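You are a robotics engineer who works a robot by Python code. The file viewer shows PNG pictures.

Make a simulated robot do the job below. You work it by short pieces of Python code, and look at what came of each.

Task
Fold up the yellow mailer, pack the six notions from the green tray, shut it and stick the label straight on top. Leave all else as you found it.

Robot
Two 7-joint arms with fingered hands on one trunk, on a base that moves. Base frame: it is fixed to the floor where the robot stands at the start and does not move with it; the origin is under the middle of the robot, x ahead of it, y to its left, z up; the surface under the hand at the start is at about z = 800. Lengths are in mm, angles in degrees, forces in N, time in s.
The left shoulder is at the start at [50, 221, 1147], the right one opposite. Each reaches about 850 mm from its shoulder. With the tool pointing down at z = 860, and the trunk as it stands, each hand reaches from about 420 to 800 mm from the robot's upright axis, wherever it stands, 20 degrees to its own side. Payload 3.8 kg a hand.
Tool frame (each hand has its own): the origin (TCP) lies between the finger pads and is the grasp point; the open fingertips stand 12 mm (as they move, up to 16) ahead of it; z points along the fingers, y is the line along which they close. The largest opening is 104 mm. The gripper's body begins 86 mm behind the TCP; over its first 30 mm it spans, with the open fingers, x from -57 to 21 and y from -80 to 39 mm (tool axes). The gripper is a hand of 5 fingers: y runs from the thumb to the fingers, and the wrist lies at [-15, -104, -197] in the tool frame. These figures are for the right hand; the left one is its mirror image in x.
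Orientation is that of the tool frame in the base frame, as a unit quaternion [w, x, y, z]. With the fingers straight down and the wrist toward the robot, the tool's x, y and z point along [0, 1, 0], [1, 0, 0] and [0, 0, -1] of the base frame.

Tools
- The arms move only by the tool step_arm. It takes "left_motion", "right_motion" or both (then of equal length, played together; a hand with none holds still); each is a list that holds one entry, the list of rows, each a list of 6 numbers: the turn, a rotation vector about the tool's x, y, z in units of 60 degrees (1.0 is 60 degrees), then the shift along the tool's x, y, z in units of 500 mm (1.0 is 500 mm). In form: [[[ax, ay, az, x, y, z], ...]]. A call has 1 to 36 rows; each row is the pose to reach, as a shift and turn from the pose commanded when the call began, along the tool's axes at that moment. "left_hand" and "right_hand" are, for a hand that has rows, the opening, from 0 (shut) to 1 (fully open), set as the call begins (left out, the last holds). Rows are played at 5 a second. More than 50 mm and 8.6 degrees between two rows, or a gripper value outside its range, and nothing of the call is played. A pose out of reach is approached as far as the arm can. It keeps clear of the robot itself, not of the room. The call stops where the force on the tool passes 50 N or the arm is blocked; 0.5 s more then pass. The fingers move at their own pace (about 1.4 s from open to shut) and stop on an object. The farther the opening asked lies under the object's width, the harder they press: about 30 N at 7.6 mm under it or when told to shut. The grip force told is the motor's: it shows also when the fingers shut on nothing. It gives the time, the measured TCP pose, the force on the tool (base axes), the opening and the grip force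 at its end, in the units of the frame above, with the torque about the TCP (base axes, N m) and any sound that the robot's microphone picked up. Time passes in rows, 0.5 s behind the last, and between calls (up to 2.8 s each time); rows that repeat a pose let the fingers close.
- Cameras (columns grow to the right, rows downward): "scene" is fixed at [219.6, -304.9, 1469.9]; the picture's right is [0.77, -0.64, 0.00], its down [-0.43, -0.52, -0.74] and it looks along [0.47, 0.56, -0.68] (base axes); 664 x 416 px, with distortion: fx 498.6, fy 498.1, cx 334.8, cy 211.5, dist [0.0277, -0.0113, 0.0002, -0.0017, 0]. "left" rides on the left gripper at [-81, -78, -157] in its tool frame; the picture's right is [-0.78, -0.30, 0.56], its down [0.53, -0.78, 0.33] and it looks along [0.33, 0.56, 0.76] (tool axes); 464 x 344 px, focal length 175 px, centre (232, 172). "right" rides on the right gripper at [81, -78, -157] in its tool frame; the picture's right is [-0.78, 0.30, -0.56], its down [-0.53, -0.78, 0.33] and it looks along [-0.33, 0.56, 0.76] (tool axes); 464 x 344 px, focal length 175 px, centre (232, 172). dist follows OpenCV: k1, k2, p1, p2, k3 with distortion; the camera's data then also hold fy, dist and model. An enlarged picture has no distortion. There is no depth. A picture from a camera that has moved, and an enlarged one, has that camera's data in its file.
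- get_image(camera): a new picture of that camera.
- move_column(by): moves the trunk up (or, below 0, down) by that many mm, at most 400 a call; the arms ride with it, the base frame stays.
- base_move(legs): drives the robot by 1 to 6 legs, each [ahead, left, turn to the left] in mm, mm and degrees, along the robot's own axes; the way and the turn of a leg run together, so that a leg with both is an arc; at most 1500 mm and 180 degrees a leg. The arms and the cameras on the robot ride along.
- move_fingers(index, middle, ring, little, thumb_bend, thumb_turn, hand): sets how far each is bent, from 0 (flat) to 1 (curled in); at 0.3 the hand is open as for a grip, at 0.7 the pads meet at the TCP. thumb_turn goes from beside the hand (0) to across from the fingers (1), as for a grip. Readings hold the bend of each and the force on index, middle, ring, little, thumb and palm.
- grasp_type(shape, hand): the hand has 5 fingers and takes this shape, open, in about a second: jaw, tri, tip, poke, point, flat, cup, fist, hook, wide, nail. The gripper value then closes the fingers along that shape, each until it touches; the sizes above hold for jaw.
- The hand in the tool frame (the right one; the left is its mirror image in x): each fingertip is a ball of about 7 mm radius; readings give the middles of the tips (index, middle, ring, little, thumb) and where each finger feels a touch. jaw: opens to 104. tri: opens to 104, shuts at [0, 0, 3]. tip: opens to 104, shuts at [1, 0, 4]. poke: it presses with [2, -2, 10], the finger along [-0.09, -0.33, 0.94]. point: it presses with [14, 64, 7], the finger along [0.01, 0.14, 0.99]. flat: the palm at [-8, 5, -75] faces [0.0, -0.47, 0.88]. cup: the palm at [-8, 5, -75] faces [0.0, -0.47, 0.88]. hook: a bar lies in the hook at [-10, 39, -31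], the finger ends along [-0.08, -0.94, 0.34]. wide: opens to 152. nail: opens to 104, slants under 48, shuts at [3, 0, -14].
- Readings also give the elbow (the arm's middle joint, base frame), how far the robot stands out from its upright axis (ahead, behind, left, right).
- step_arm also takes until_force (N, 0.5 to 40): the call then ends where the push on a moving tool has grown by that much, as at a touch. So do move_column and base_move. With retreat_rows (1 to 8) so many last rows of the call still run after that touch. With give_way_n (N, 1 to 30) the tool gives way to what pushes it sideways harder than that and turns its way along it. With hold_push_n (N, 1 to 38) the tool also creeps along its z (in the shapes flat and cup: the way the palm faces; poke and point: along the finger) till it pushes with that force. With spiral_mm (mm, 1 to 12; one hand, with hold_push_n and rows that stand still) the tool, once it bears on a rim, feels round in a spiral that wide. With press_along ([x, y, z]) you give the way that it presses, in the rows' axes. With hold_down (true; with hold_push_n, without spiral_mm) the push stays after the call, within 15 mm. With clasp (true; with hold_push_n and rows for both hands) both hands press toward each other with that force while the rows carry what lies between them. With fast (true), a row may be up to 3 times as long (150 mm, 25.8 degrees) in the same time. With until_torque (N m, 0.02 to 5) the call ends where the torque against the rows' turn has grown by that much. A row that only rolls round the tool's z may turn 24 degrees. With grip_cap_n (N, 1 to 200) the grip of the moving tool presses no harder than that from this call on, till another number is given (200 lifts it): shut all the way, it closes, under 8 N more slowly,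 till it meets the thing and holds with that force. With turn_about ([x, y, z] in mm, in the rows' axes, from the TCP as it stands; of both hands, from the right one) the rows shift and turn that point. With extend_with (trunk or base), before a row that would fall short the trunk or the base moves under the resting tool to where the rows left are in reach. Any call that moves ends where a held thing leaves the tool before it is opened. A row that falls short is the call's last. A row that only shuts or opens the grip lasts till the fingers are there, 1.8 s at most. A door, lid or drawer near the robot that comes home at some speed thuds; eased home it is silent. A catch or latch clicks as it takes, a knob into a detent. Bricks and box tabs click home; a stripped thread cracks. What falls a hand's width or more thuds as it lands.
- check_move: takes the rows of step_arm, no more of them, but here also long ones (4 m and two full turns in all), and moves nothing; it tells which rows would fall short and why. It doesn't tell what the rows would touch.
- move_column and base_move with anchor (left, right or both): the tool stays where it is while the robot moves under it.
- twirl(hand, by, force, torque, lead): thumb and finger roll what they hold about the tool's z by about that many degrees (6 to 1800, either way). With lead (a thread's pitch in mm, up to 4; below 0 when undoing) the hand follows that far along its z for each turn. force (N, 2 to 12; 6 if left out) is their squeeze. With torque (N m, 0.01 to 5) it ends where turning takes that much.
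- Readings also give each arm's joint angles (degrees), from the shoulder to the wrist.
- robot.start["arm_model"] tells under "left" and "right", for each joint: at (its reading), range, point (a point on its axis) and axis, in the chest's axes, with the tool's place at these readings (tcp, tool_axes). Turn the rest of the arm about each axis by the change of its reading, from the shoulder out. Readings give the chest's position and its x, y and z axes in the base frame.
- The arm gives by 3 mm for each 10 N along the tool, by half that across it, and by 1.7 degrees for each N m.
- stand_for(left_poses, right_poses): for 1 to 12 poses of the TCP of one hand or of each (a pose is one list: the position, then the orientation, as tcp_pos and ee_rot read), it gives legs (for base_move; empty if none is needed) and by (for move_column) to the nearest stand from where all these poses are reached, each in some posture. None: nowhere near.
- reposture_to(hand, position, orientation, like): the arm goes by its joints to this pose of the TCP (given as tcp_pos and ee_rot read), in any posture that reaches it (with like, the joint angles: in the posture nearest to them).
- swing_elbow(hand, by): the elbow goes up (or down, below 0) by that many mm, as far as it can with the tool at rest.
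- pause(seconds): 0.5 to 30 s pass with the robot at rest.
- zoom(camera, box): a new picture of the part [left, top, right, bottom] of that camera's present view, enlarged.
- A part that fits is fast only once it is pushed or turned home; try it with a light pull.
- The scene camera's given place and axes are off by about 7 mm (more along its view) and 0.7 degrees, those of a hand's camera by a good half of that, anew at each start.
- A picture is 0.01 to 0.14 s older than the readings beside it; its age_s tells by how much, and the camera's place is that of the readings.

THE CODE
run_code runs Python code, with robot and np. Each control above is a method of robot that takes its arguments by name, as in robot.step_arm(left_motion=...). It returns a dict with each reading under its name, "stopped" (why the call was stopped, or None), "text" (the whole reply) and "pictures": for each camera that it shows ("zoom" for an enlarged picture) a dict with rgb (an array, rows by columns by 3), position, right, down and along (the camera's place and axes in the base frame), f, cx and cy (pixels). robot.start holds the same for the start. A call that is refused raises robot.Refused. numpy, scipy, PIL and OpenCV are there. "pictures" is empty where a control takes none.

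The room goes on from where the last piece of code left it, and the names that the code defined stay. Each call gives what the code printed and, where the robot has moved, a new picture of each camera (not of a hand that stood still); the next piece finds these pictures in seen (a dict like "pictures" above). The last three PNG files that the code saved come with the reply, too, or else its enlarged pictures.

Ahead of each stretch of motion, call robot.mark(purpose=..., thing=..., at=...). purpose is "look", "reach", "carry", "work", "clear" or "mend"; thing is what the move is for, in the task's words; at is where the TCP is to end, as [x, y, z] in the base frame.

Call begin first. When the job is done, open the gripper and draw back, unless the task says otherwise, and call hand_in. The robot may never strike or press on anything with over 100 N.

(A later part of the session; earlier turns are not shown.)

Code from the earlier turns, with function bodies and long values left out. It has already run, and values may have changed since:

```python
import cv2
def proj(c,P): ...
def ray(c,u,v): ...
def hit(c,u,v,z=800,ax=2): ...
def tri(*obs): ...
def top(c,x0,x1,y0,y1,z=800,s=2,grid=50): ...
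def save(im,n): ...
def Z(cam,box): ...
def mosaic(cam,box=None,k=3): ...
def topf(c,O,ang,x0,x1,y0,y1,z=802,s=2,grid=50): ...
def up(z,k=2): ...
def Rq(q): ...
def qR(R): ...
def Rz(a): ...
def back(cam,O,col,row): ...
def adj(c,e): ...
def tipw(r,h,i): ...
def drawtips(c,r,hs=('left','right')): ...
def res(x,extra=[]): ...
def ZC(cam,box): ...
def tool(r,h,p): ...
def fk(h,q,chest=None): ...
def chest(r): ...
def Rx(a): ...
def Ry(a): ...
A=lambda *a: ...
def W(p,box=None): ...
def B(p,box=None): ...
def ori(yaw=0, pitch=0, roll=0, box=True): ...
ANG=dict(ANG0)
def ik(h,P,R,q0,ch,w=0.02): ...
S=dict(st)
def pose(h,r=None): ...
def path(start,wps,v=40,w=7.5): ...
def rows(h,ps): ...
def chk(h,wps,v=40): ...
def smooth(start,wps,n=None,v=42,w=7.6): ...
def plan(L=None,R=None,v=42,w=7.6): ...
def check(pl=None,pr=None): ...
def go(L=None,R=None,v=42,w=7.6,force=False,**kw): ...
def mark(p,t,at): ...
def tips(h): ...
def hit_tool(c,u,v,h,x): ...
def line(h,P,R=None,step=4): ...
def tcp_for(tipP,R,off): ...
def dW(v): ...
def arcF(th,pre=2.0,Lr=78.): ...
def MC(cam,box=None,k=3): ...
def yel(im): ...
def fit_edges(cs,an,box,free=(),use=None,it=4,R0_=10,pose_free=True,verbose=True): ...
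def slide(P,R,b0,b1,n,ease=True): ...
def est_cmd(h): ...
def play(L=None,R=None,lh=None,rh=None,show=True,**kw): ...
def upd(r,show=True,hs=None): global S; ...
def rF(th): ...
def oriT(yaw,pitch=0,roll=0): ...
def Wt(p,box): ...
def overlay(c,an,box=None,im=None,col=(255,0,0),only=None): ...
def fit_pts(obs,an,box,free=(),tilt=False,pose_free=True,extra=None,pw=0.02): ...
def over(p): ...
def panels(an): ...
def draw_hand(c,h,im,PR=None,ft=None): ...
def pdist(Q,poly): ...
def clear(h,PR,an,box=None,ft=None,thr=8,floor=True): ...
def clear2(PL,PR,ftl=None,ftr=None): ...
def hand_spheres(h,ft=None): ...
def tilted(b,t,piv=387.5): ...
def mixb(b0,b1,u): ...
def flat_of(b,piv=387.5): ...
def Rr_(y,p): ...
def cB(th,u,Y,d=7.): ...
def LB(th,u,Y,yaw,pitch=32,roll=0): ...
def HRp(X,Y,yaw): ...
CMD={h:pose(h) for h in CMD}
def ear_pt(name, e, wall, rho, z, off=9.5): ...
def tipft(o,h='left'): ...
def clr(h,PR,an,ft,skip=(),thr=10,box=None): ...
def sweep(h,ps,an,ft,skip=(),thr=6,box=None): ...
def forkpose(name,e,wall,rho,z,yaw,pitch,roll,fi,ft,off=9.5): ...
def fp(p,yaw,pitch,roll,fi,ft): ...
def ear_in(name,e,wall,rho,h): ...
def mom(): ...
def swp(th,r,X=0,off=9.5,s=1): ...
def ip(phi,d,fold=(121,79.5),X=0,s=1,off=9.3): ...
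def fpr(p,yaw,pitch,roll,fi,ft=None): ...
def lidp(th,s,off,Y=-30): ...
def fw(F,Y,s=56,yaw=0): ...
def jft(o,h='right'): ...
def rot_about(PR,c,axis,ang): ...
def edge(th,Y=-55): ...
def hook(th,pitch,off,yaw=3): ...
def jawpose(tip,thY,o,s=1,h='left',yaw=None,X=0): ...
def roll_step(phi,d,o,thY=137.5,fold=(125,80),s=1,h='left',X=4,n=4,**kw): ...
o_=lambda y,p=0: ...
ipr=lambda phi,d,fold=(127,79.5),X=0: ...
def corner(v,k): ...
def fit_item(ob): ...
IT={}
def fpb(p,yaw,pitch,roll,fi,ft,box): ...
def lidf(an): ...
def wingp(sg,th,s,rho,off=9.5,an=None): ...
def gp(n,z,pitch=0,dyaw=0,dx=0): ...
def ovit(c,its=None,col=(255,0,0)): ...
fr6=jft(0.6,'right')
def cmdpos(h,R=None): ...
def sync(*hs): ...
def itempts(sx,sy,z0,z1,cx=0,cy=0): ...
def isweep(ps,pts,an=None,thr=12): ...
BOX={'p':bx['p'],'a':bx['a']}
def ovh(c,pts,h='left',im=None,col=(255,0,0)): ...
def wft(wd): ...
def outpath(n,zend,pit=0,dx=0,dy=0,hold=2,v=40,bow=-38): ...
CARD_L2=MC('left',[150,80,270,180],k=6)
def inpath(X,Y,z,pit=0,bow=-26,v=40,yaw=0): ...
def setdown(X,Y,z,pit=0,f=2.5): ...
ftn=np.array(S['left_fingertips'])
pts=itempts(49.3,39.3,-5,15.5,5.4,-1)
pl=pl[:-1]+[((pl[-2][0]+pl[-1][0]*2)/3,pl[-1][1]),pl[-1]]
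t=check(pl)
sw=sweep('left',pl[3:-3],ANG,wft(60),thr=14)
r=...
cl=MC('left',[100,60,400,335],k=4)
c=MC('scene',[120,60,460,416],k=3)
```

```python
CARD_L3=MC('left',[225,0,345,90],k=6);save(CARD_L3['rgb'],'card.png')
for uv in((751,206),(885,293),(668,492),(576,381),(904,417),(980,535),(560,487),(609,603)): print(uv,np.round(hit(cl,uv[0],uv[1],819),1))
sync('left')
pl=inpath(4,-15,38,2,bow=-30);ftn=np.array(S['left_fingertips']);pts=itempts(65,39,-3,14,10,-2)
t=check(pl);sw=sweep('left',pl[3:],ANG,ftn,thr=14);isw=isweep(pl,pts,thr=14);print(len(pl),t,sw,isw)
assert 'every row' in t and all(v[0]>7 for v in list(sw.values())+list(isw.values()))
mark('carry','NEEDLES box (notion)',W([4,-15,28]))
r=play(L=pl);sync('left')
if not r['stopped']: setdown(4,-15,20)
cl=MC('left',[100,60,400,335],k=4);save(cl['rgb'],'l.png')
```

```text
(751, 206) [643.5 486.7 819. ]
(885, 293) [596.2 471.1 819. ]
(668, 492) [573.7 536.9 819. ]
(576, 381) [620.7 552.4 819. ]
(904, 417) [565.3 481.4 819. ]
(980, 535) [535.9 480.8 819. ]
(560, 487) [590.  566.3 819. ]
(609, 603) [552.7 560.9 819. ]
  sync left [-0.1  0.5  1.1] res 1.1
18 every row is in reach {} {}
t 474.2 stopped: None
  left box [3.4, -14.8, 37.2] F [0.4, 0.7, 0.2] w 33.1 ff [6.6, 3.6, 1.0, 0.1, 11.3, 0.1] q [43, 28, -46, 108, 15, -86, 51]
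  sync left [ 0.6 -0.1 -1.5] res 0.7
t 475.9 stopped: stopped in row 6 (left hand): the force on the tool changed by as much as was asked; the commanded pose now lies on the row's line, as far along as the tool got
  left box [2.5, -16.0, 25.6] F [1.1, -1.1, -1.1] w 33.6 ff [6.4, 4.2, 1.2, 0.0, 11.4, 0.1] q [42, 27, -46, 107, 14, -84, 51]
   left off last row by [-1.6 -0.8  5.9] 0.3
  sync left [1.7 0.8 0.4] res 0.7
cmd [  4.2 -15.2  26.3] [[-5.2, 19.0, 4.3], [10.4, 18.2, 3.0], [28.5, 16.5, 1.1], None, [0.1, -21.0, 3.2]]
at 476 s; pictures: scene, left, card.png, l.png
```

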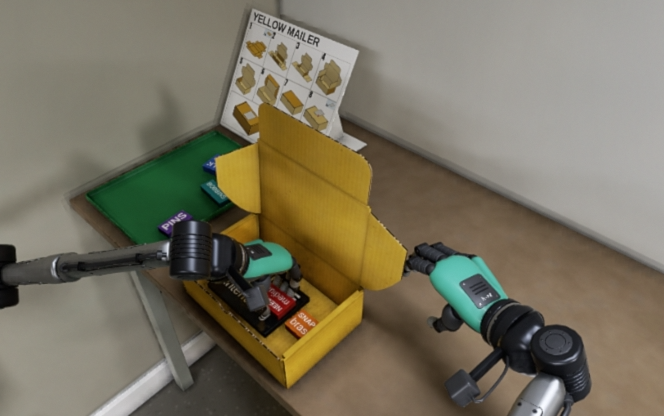

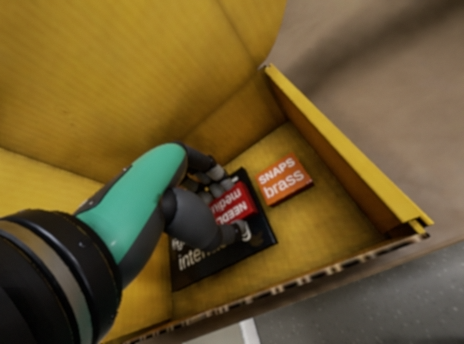

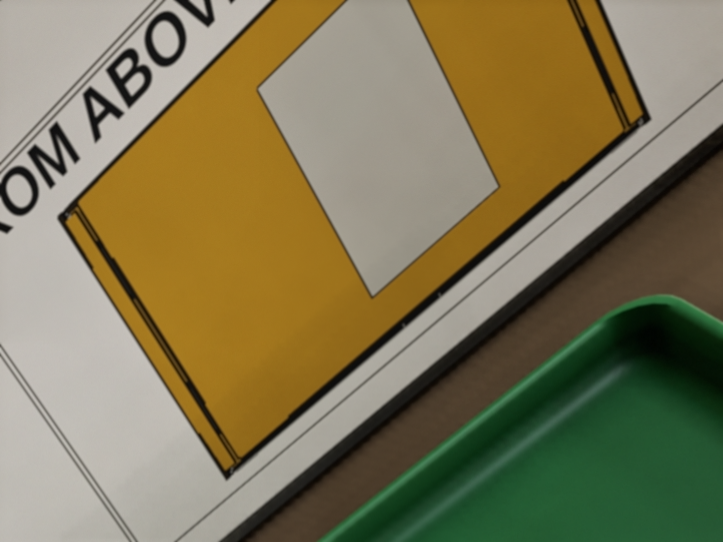

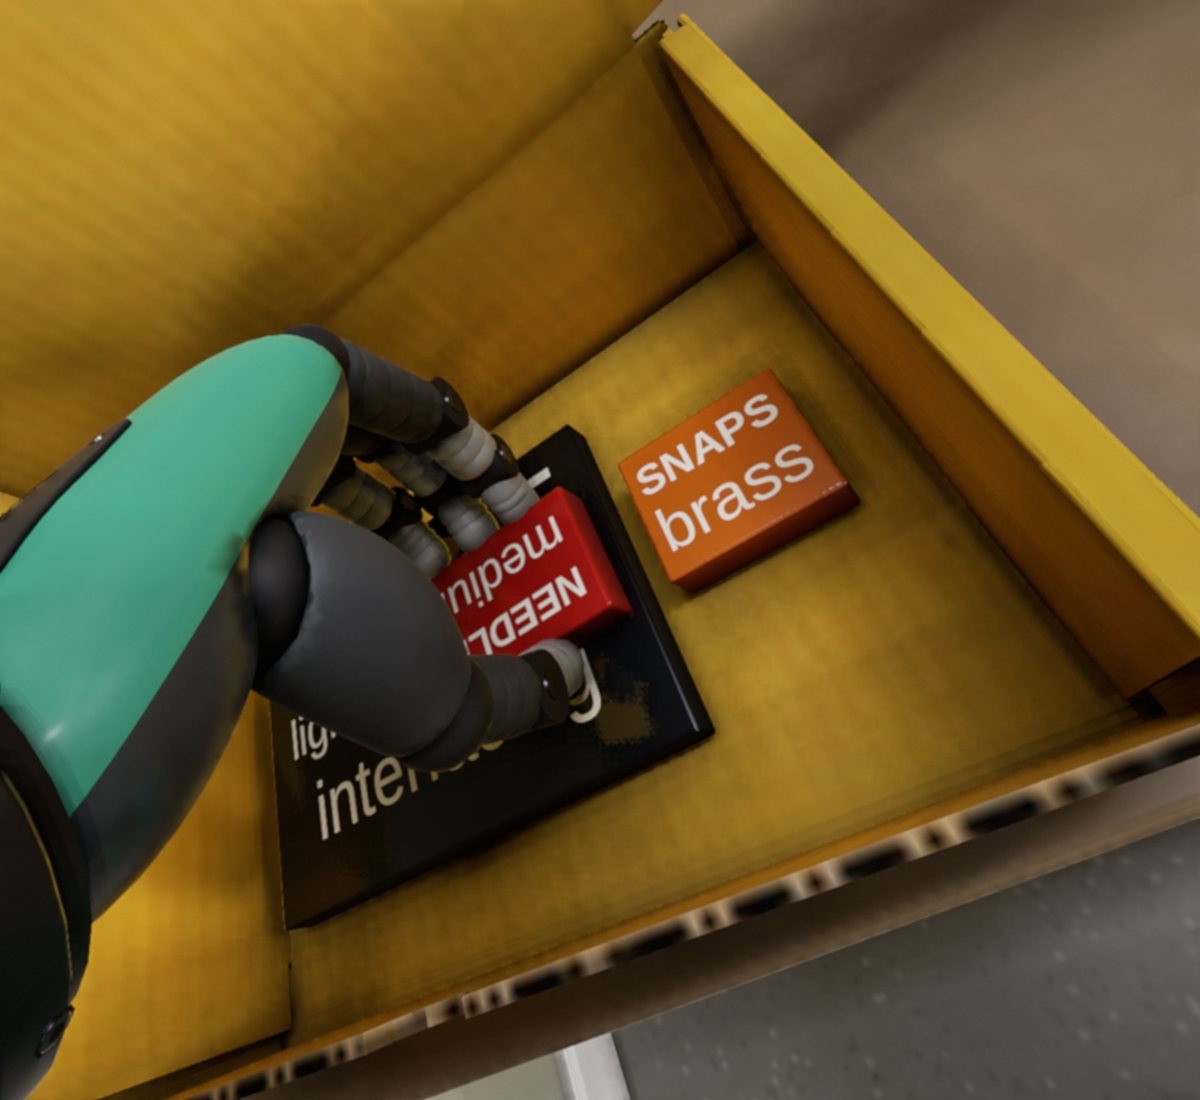

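```python
IT['CHALK'][:3]=(607.5,510.3,18.2)
def pick(n,wd,z=817.5,pit=2,dx=0,dy=0,bow=-34,v=40):
    pl=outpath(n,z,pit,dx=dx,dy=dy,bow=bow,v=v);pl=pl[:-1]+[((pl[-2][0]+pl[-1][0]*2)/3,pl[-1][1]),pl[-1]]
    t=check(pl);sw=sweep('left',pl[3:-3],ANG,wft(wd),thr=14);print(len(pl),t,sw)
    assert 'every row' in t and all(v[0]>5 for v in sw.values())
    mark('reach',n+' box (notion)',pl[-1][0])
    r=play(L=pl,lh=wd/152);sync('left');print(S['left_tcp_pos'])
    if not r['stopped'] and max(S['left_finger forces'])<1:
        r=play(L=[CMD['left']]*3,lh=0.1,grip_cap_n=12);print(S['left_fingertips'],S.get('left_touch'),S['left_grasp_force'])
    cl=MC('left',[100,60,400,335],k=4);save(ovit(cl),'l.png');return cl
cl=pick('CHALK',70,dx=-13,bow=-36)
c=MC('scene',[120,60,460,416],k=3);save(overlay(c,ANG,only=('L','Fl','wL','wR','F')),'s.png')
```

```text
21 every row is in reach {'f1-wL': (12, 5)}
t 481.6 stopped: None
  left box [170.8, 341.5, 15.8] F [-0.2, -1.1, -0.8] w 71.6 ff [0.0, 0.0, 0.0, 0.1, 0.1, 0.0] q [60, 34, -25, 47, 34, -56, 10]
  sync left [ 0.9 -0.3  1. ] res 0.6
[611.4, 498.4, 817.5]
t 483.1 stopped: None
  left box [171.0, 341.3, 16.3] F [-0.6, 0.6, -0.2] w 41.4 ff [6.2, 4.3, 2.2, 0.0, 12.3, 0.0] q [60, 34, -25, 47, 34, -56, 10]
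[[-6.1, 28.3, 4.5], [11.4, 26.5, 4.1], [28.5, 26.4, 0.1], [42.0, 23.1, -12.6], [-1.6, -32.0, 2.8]] [[-6.0, 23.2, 3.9], [10.8, 22.3, 3.7], [27.5, 20.8, -0.4], None, [-1.2, -26.8, 2.9]] 12.1
at 483 s; pictures: scene, left, l.png, s.png
```

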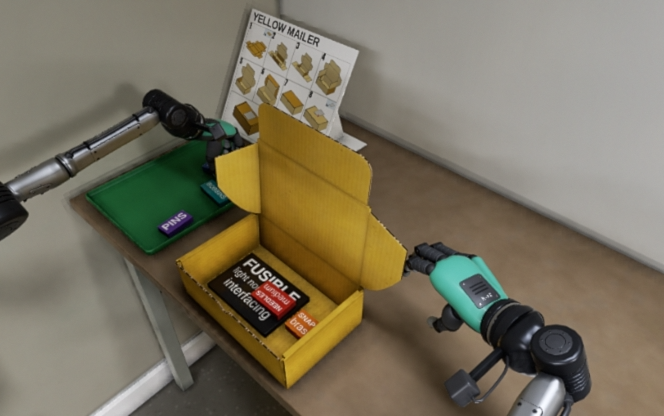

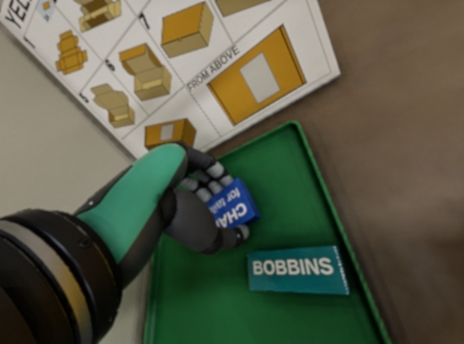

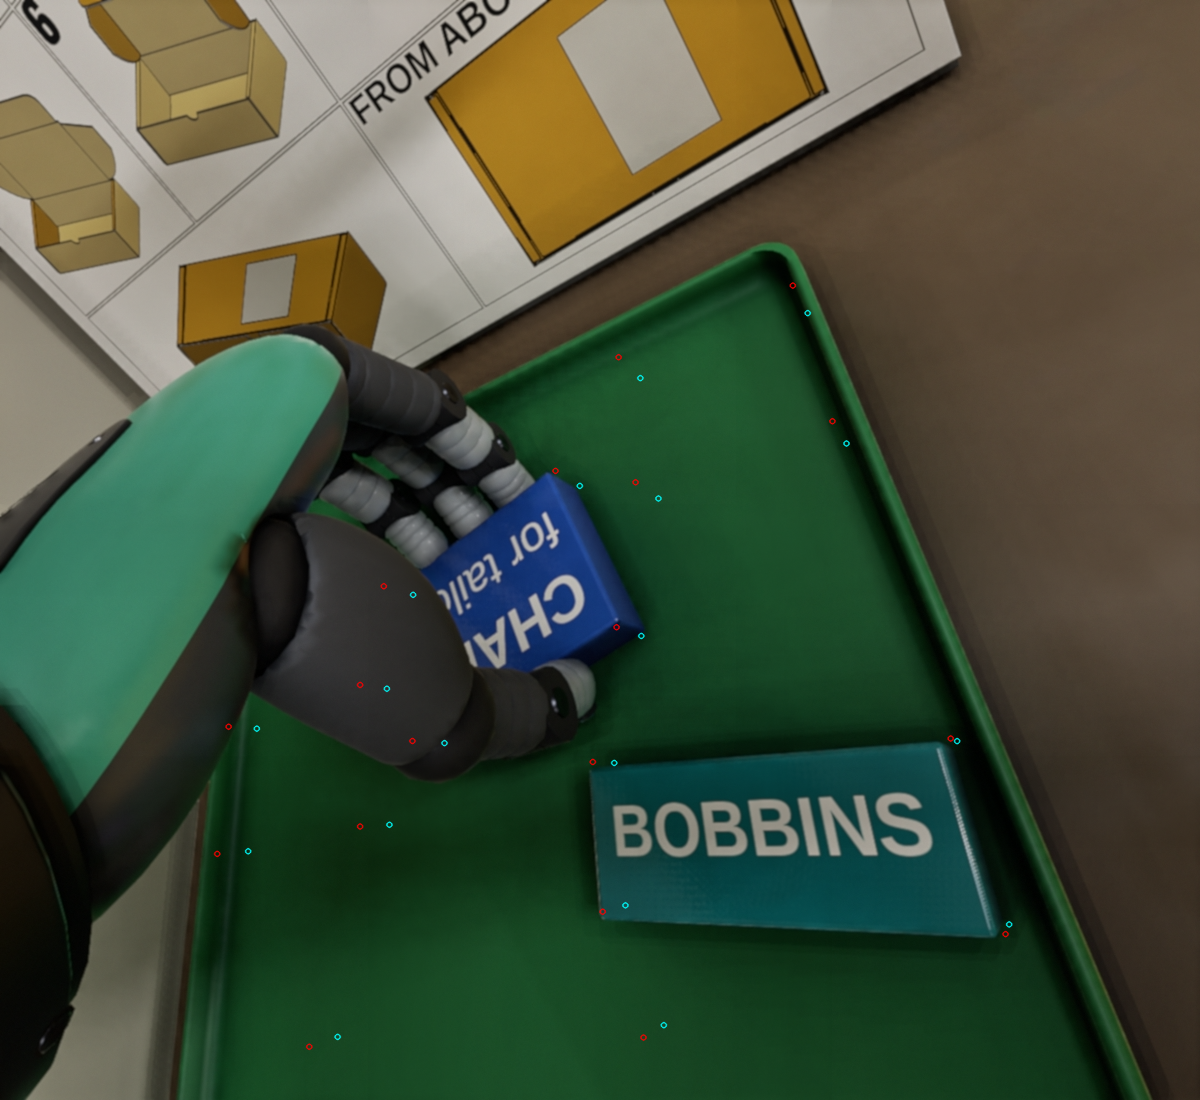

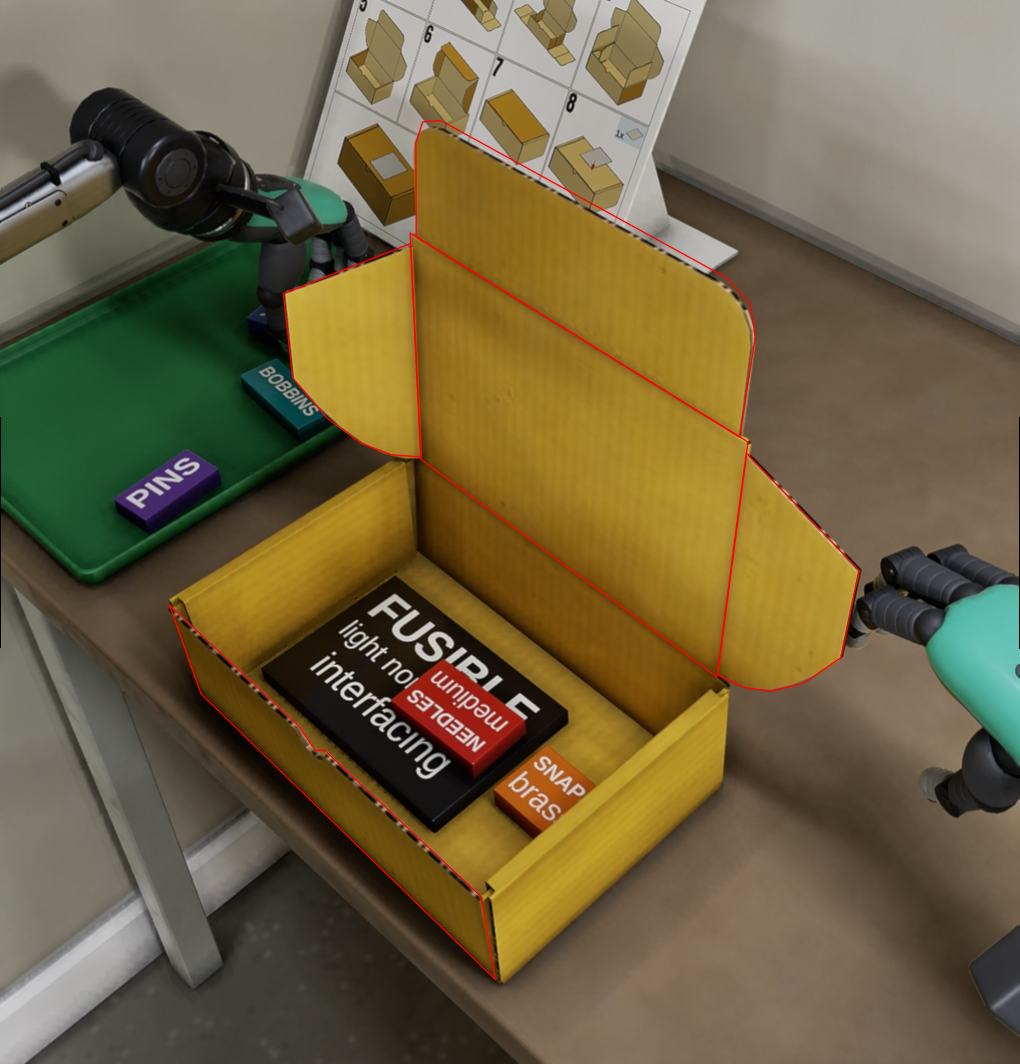

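```python
CARD_L4=MC('left',[195,15,320,135],k=6);save(CARD_L4['rgb'],'card.png')
def place(n,X,Y,z,pts,pit=2,bow=-30,yaw=0):
    sync('left')
    pl=inpath(X,Y,z+9,pit,bow=bow,yaw=yaw);ftn=np.array(S['left_fingertips'])
    t=check(pl);sw=sweep('left',pl[3:],ANG,ftn,thr=14);isw=isweep(pl,pts,thr=14);print(len(pl),t,sw,isw)
    assert 'every row' in t and all(v[0]>5 for v in list(sw.values())+list(isw.values()))
    mark('carry',n+' box (notion)',W([X,Y,z]))
    r=play(L=pl);sync('left')
    if not r['stopped']: setdown(X,Y,z-8)
    cl=MC('left',[100,60,400,335],k=4);save(cl['rgb'],'l.png');return cl
cl=place('CHALK',4,52,28,itempts(69.3,49,-5,14.5,14.5,-2),bow=-33,yaw=-3)
```

```text
sync left [-0.2 -0.5 -0.5] res 1.3
16 every row is in reach {'f3-wL': (14, 8)} {'tL': (14, 12.5), 'iL': (14, 12.5)}
t 486.7 stopped: None
  left box [4.4, 53.3, 35.1] F [-0.3, -0.2, -0.3] w 41.1 ff [5.8, 4.5, 1.5, 0.0, 11.9, 0.0] q [37, 37, -37, 112, 22, -80, 42]
   left off last row by [ 0.4  1.3 -1.9] 0.3
  sync left [-1.  -0.6  1.4] res 0.7
t 488.3 stopped: stopped in row 6 (left hand): the force on the tool changed by as much as was asked; the commanded pose now lies on the row's line, as far along as the tool got
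  left box [4.5, 52.6, 27.3] F [-0.4, 0.5, 0.4] w 41.8 ff [6.0, 4.2, 1.5, 0.1, 11.4, 0.0] q [36, 37, -38, 111, 22, -79, 42]
   left off last row by [0.5 0.6 7.3] 0.0
  sync left [-0.6 -0.7  0.1] res 0.5
cmd [ 3.8 52.  27.4] [[-6.2, 23.5, 3.7], [10.6, 22.3, 3.3], [26.8, 21.1, -0.1], None, [-0.9, -26.6, 2.8]]
at 488 s; pictures: scene, left, card.png, l.png
```

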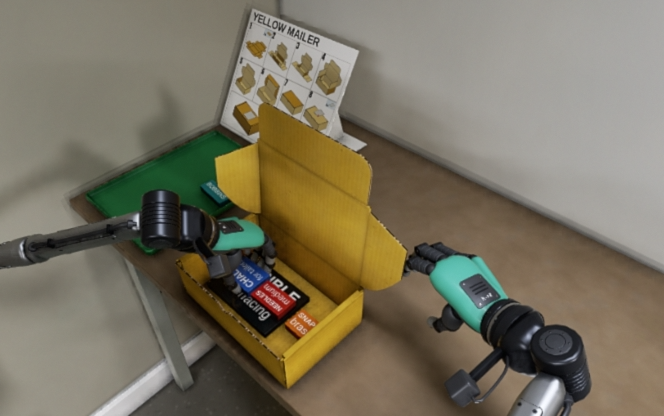

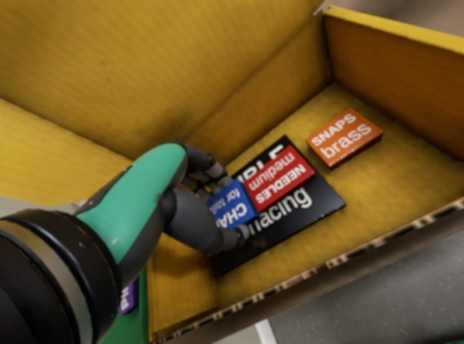

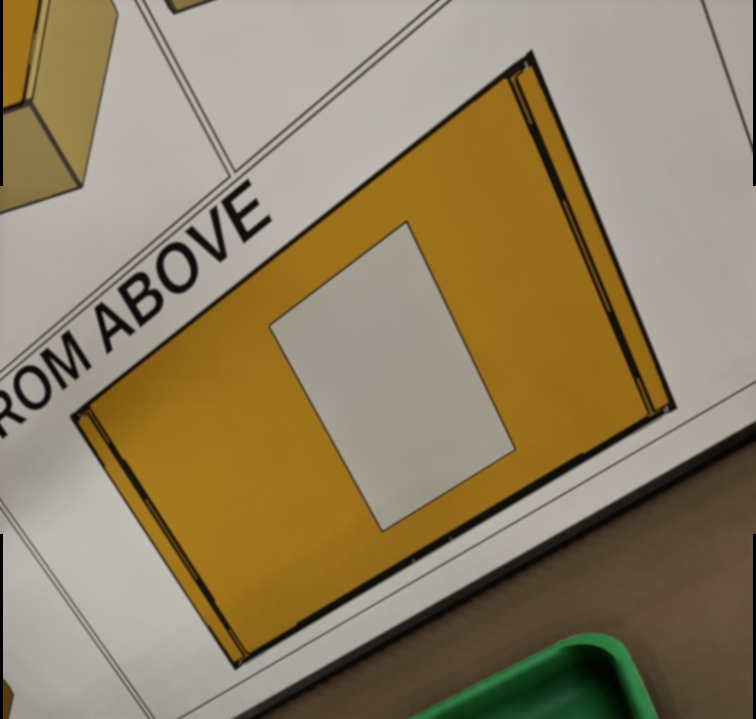

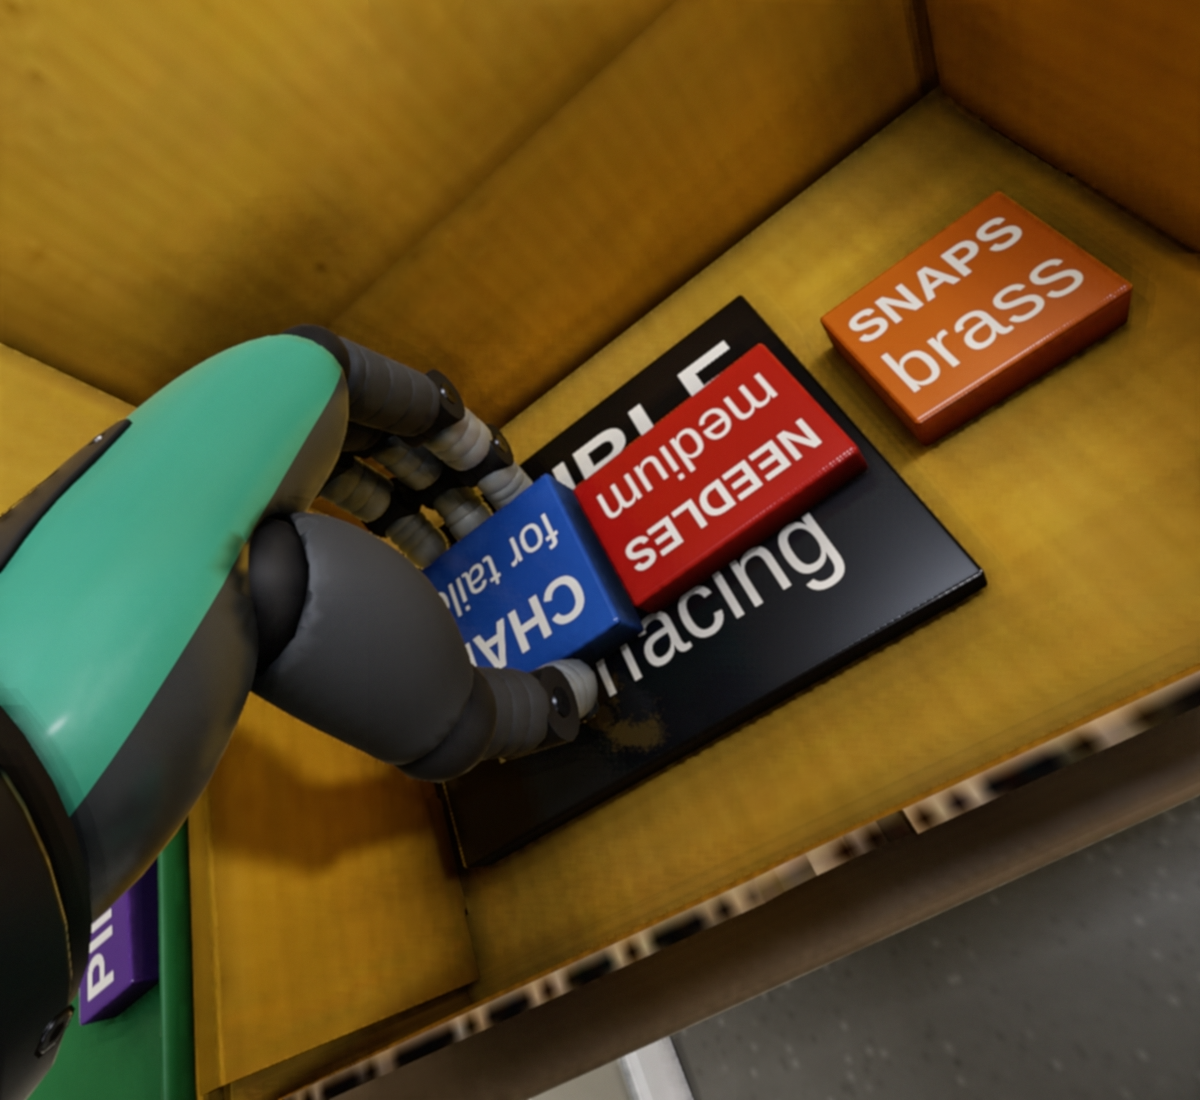

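```python
P=np.array([(75,417),(532,52),(676,408),(236,667)],np.float32);Q=np.array([(-128,81.2),(128,81.2),(128,-81.2),(-128,-81.2)],np.float32)
Hc=cv2.getPerspectiveTransform(P,Q);print(np.round(cv2.perspectiveTransform(np.array([[(269,326),(407,222),(516,449),(383,531)]],np.float32),Hc),1))
ANG['wL']=62
cl=pick('PINS',78,z=816.5,pit=1,dx=-2.5,bow=-42)
c=MC('scene',[120,60,460,416],k=3)
an,bx=fit_edges([c],ANG,BOX,free=('L','wL','Fl','wR'),use=('F','L','Fl','wL','wR','sL','sR'))
save(overlay(c,an,bx,only=('L','Fl','wL','wR','F')),'s.png')
```

```text
[[[-17.9  58.4]
  [ 57.6  57.9]
  [ 58.  -57.8]
  [-17.1 -57.9]]]
14 every row is in reach {'f3-wL': (12, 2), 't3-wL': (13, 2), 'f1-wL': (14, 3)}
t 492.5 stopped: None
  left box [-3.0, 270.1, 15.7] F [0.2, -0.3, 0.1] w 80.3 ff [0.1, 0.0, 0.0, 0.0, 0.0, 0.0] q [15, 56, -10, 108, 37, -65, 32]
  sync left [-0.5  0.   1.7] res 1.1
[444.6, 412.0, 817.4]
t 493.9 stopped: None
  left box [-2.9, 270.1, 16.0] F [-0.2, 0.4, -0.5] w 52.7 ff [6.6, 5.6, 0.0, 0.0, 12.2, 0.0] q [15, 56, -10, 108, 37, -65, 32]
[[-6.4, 32.8, 4.2], [11.3, 32.9, 3.5], [26.9, 26.9, 0.2], [42.4, 28.5, -11.7], [-1.0, -36.9, 3.2]] [[-6.0, 29.2, 3.6], [11.2, 27.4, 3.2], None, None, [-0.4, -31.0, 2.2]] 12.0
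box [471.33 140.2    5.27] {'L': np.float64(1.6), 'wL': np.float64(53.5), 'Fl': np.float64(-0.8), 'wR': np.float64(1.6)} n 285 med 0.46
at 494 s; pictures: scene, left, l.png, s.png
```

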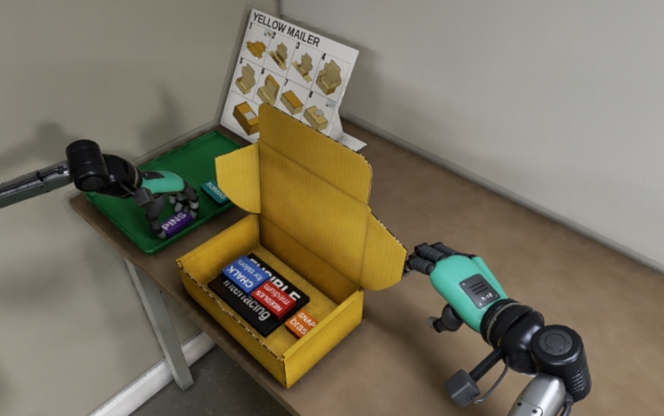

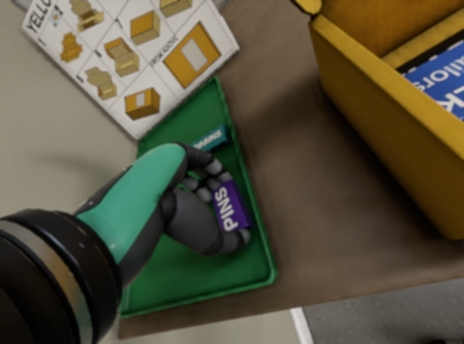

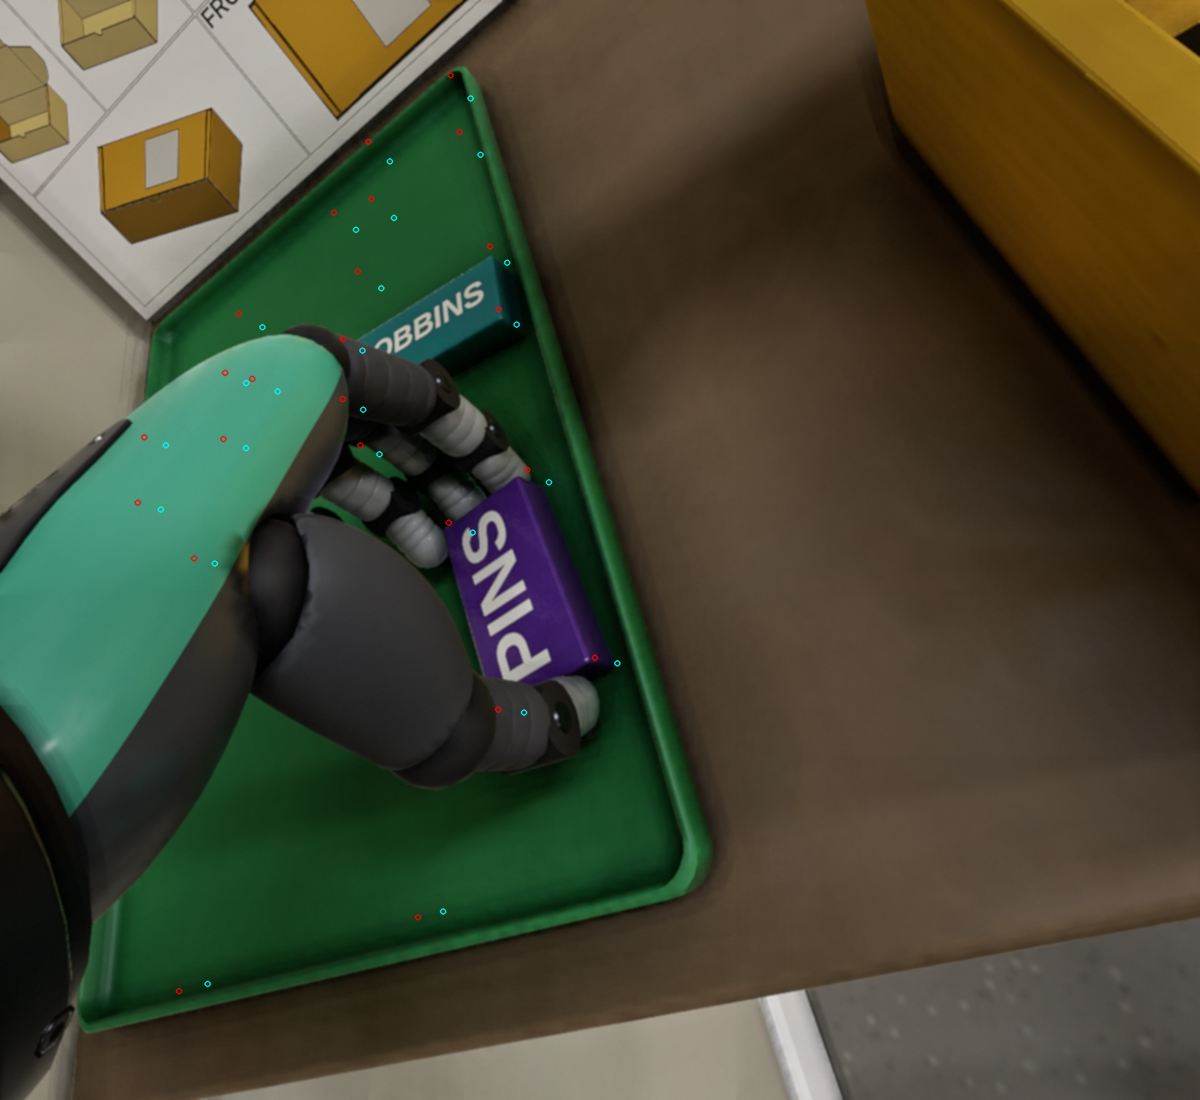

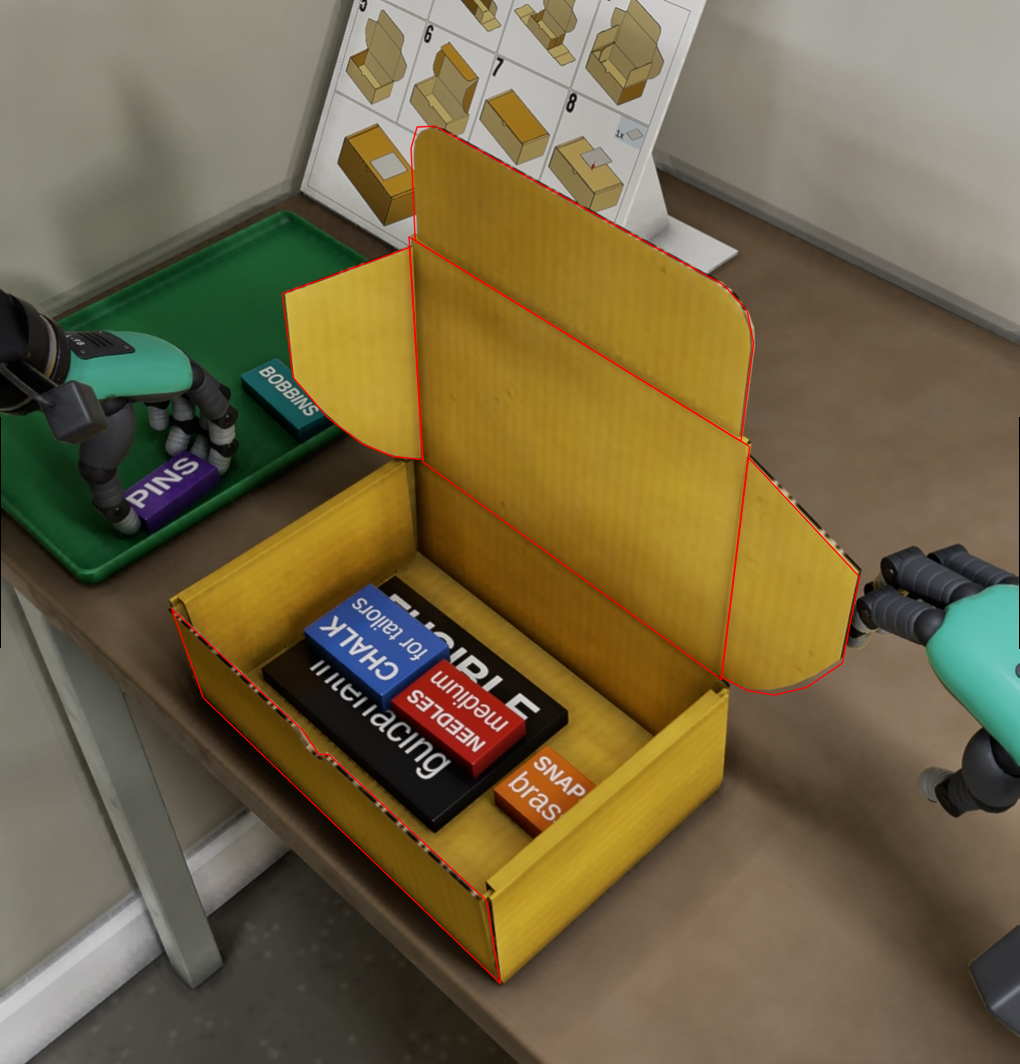

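```python
ANG['wL']=57
cl=place('PINS',6.5,-83,33,itempts(31,58.5,-3,14,3.5,-1.5),pit=1,bow=-36,yaw=-2)
```

```text
sync left [-0.1  0.1 -0.6] res 1.0
15 every row is in reach {} {}
t 497.4 stopped: None
  left box [7.8, -82.1, 39.1] F [0.0, 0.1, 0.0] w 52.3 ff [6.6, 5.5, 0.0, 0.0, 12.0, 0.0] q [49, 17, -51, 100, 13, -88, 52]
   left off last row by [ 1.3  0.9 -2.9] 0.4
  sync left [-0.4 -0.9  1.7] res 0.6
t 499.2 stopped: stopped in row 6 (left hand): the force on the tool changed by as much as was asked; the commanded pose now lies on the row's line, as far along as the tool got
  left box [6.2, -83.3, 29.0] F [-0.9, 0.6, 0.6] w 52.3 ff [6.5, 5.7, 0.0, 0.0, 12.3, 0.1] q [48, 17, -52, 99, 12, -87, 52]
   left off last row by [-0.3 -0.3  4. ] 0.1
  sync left [ 0.7  0.3 -0.3] res 0.7
cmd [  7.  -83.   28.7] [[-6.0, 27.5, 3.5], [11.5, 27.5, 4.1], None, None, [0.2, -31.8, 2.8]]
at 499 s; pictures: scene, left, l.png
```

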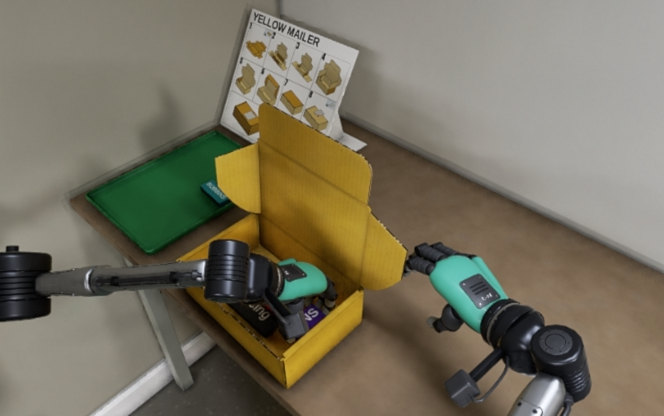

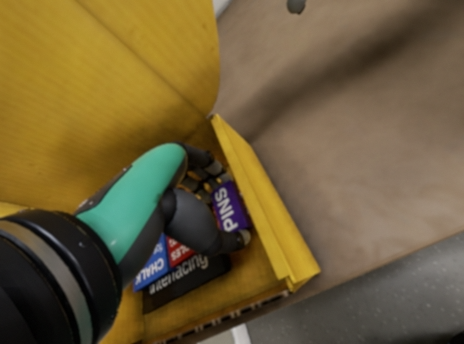

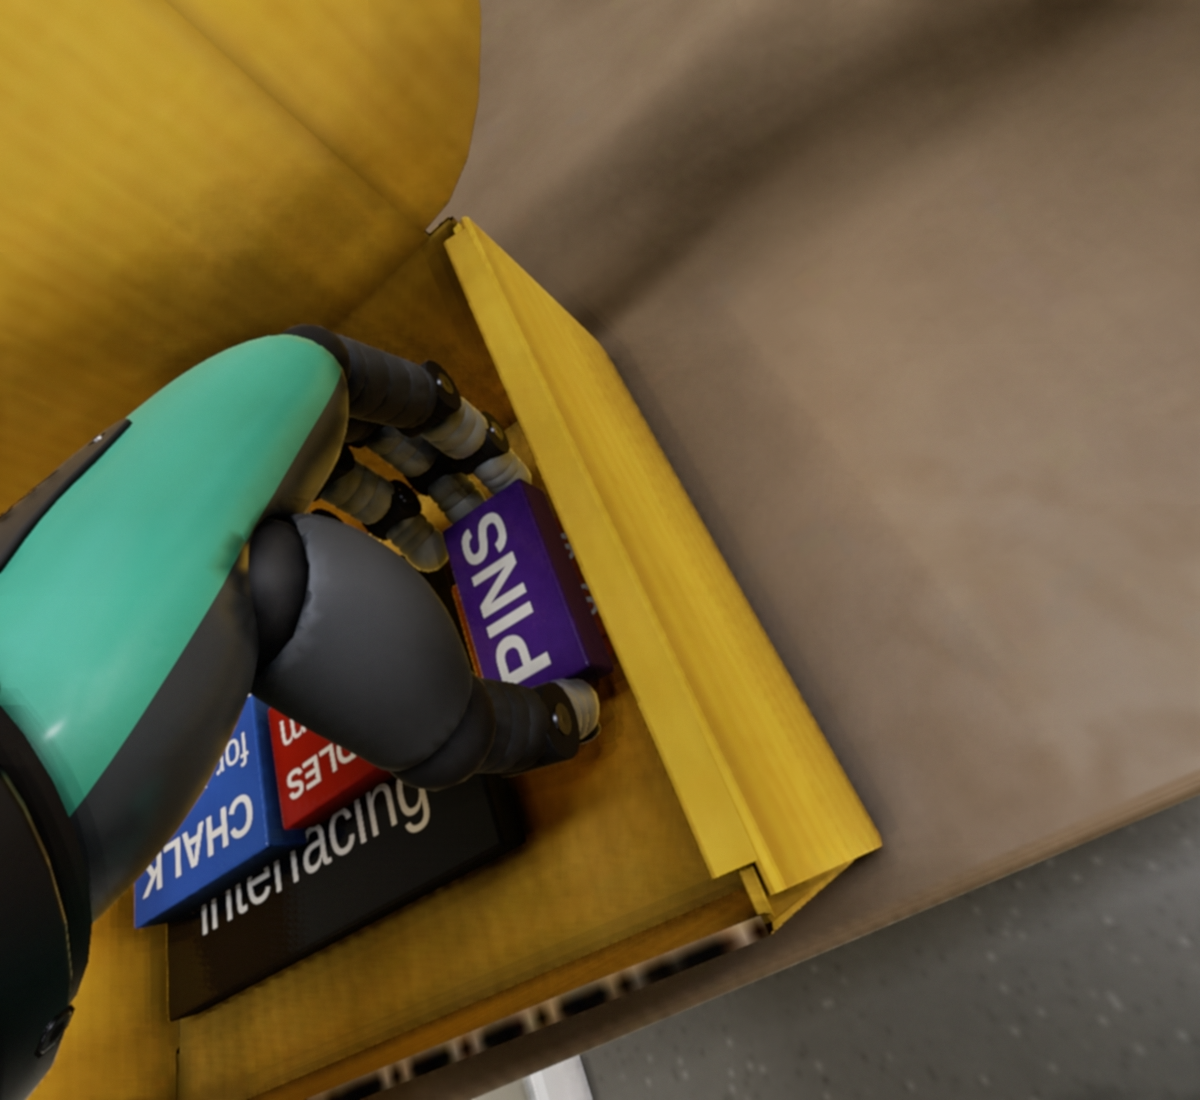

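```python
IT['BOBBINS'][:2]=(550.6,443.3)
cl=pick('BOBBINS',72,z=815.8,pit=1,dx=-13,bow=-38)
c=MC('scene',[120,60,460,416],k=3);save(overlay(c,ANG,only=('L','Fl','wL','wR','F')),'s.png')
```

```text
21 every row is in reach {}
t 504.7 stopped: None
  left box [105.9, 278.4, 14.0] F [-0.3, -0.3, -0.1] w 70.9 ff [0.0, 0.0, 0.0, 0.1, 0.0, 0.1] q [42, 43, -22, 76, 46, -61, 3]
  sync left [ 0.4 -0.4  0.9] res 1.1
[552.3, 429.8, 815.7]
t 506.5 stopped: None
  left box [105.9, 278.3, 14.1] F [0.5, -0.3, 0.9] w 24.1 ff [7.0, 3.5, 1.3, 0.0, 11.6, 0.1] q [42, 43, -22, 76, 46, -61, 3]
[[-6.3, 16.6, 3.8], [11.0, 16.9, 4.3], [27.3, 15.8, 0.1], [42.1, 12.9, -12.4], [-0.6, -23.4, 2.5]] [[-6.7, 11.2, 4.3], [10.1, 11.0, 4.7], [28.6, 11.1, 0.2], None, [0.6, -17.7, 3.3]] 11.4
at 507 s; pictures: scene, left, l.png, s.png
```

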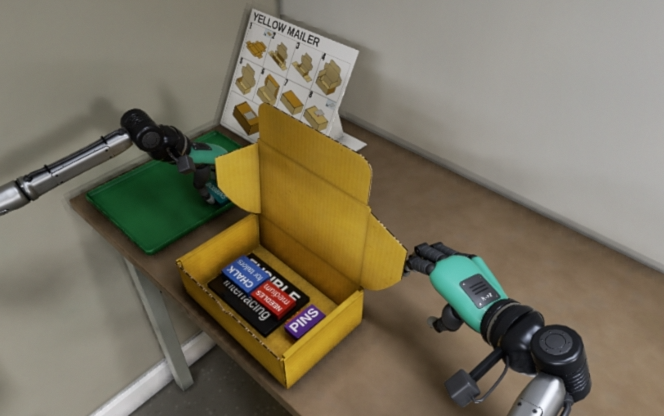

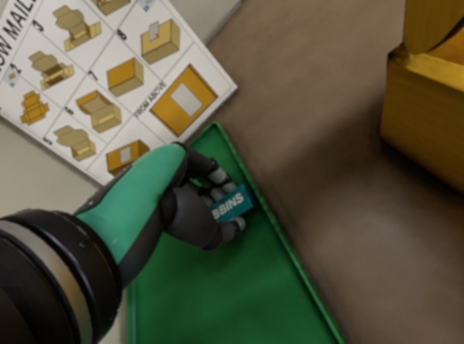

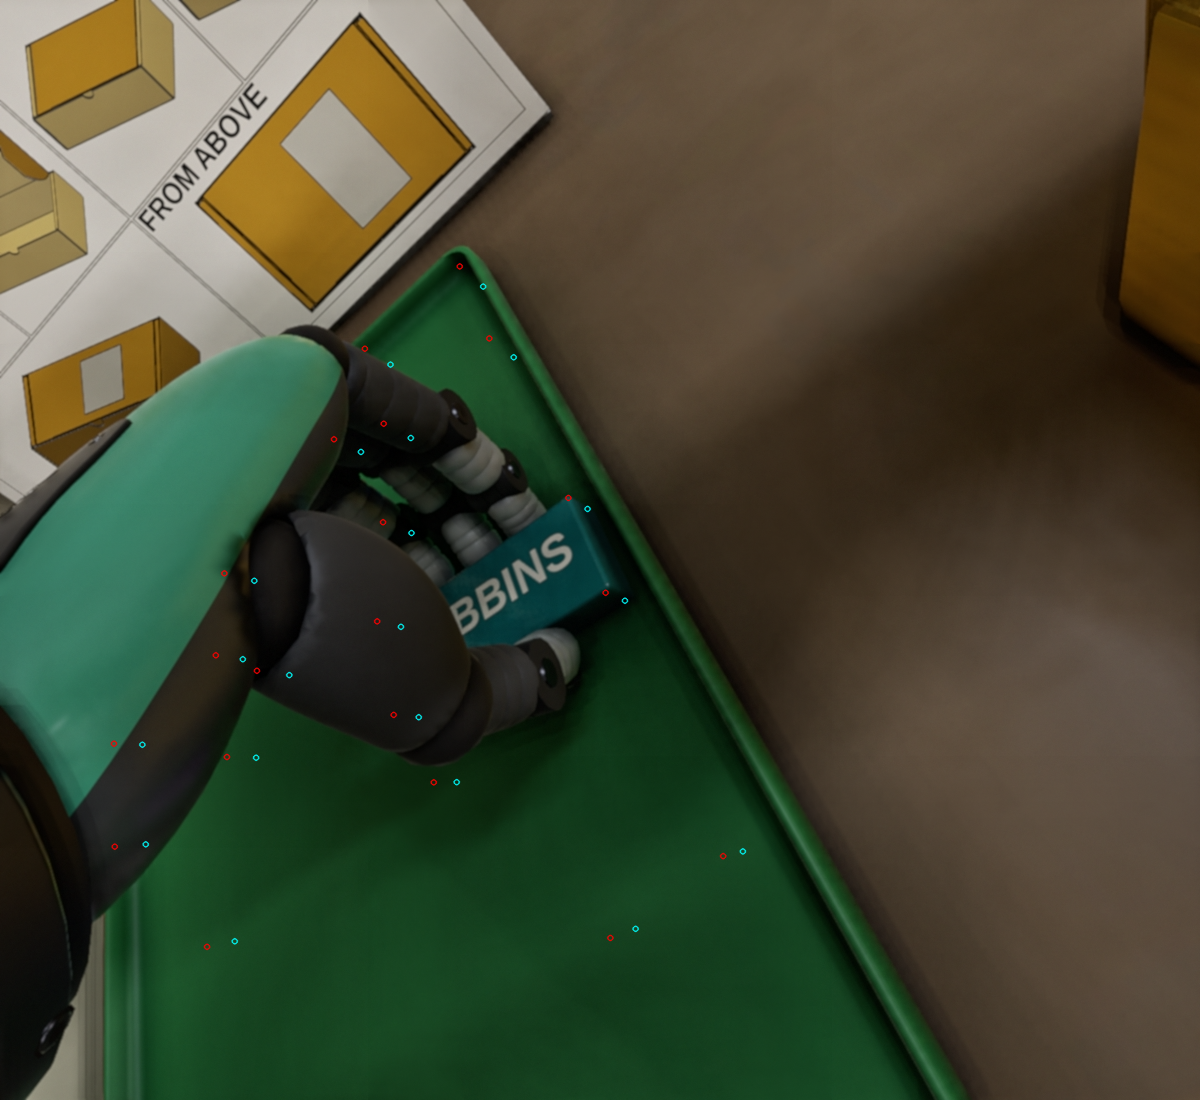

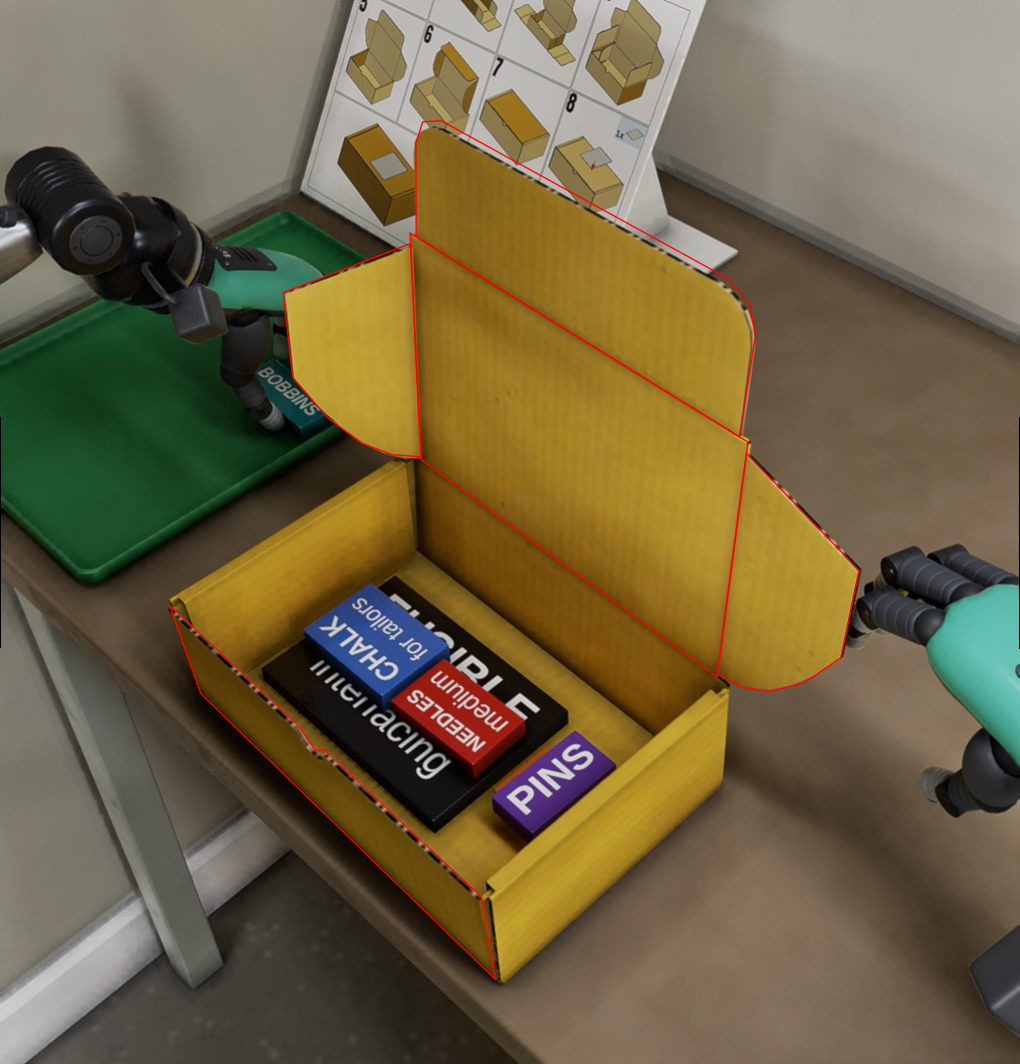

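```python
cl=place('BOBBINS',5,52,43,itempts(74.5,29.5,-6,12.5,13,-3),pit=1,bow=-30)
c=MC('scene',[120,60,460,416],k=3);save(overlay(c,ANG,only=('L','Fl','wL','wR','F')),'s.png')
```

```text
sync left [ 0.3  0.3 -0.2] res 0.6
13 every row is in reach {} {}
t 509.8 stopped: None
  left box [2.8, 53.0, 49.8] F [-0.2, 0.0, -1.1] w 22.6 ff [6.0, 4.3, 1.1, 0.1, 11.6, 0.0] q [39, 36, -37, 112, 22, -84, 44]
   left off last row by [-2.2  1.  -2.2] 0.1
  sync left [ 1.6 -0.9  0.9] res 0.6
t 511.4 stopped: stopped in row 6 (left hand): the force on the tool changed by as much as was asked; the commanded pose now lies on the row's line, as far along as the tool got
  left box [5.7, 52.1, 41.3] F [-0.7, -0.4, 0.5] w 23.9 ff [6.9, 3.9, 0.8, 0.0, 11.6, 0.0] q [38, 35, -38, 111, 21, -83, 44]
   left off last row by [0.7 0.1 6.3] 0.1
  sync left [-1.3 -0.  -0.1] res 0.7
cmd [ 4.4 52.2 41.2] [[-5.8, 12.2, 3.4], [10.5, 11.3, 3.0], [27.4, 11.2, 0.3], None, [0.2, -18.4, 3.3]]
at 511 s; pictures: scene, left, l.png, s.png
```

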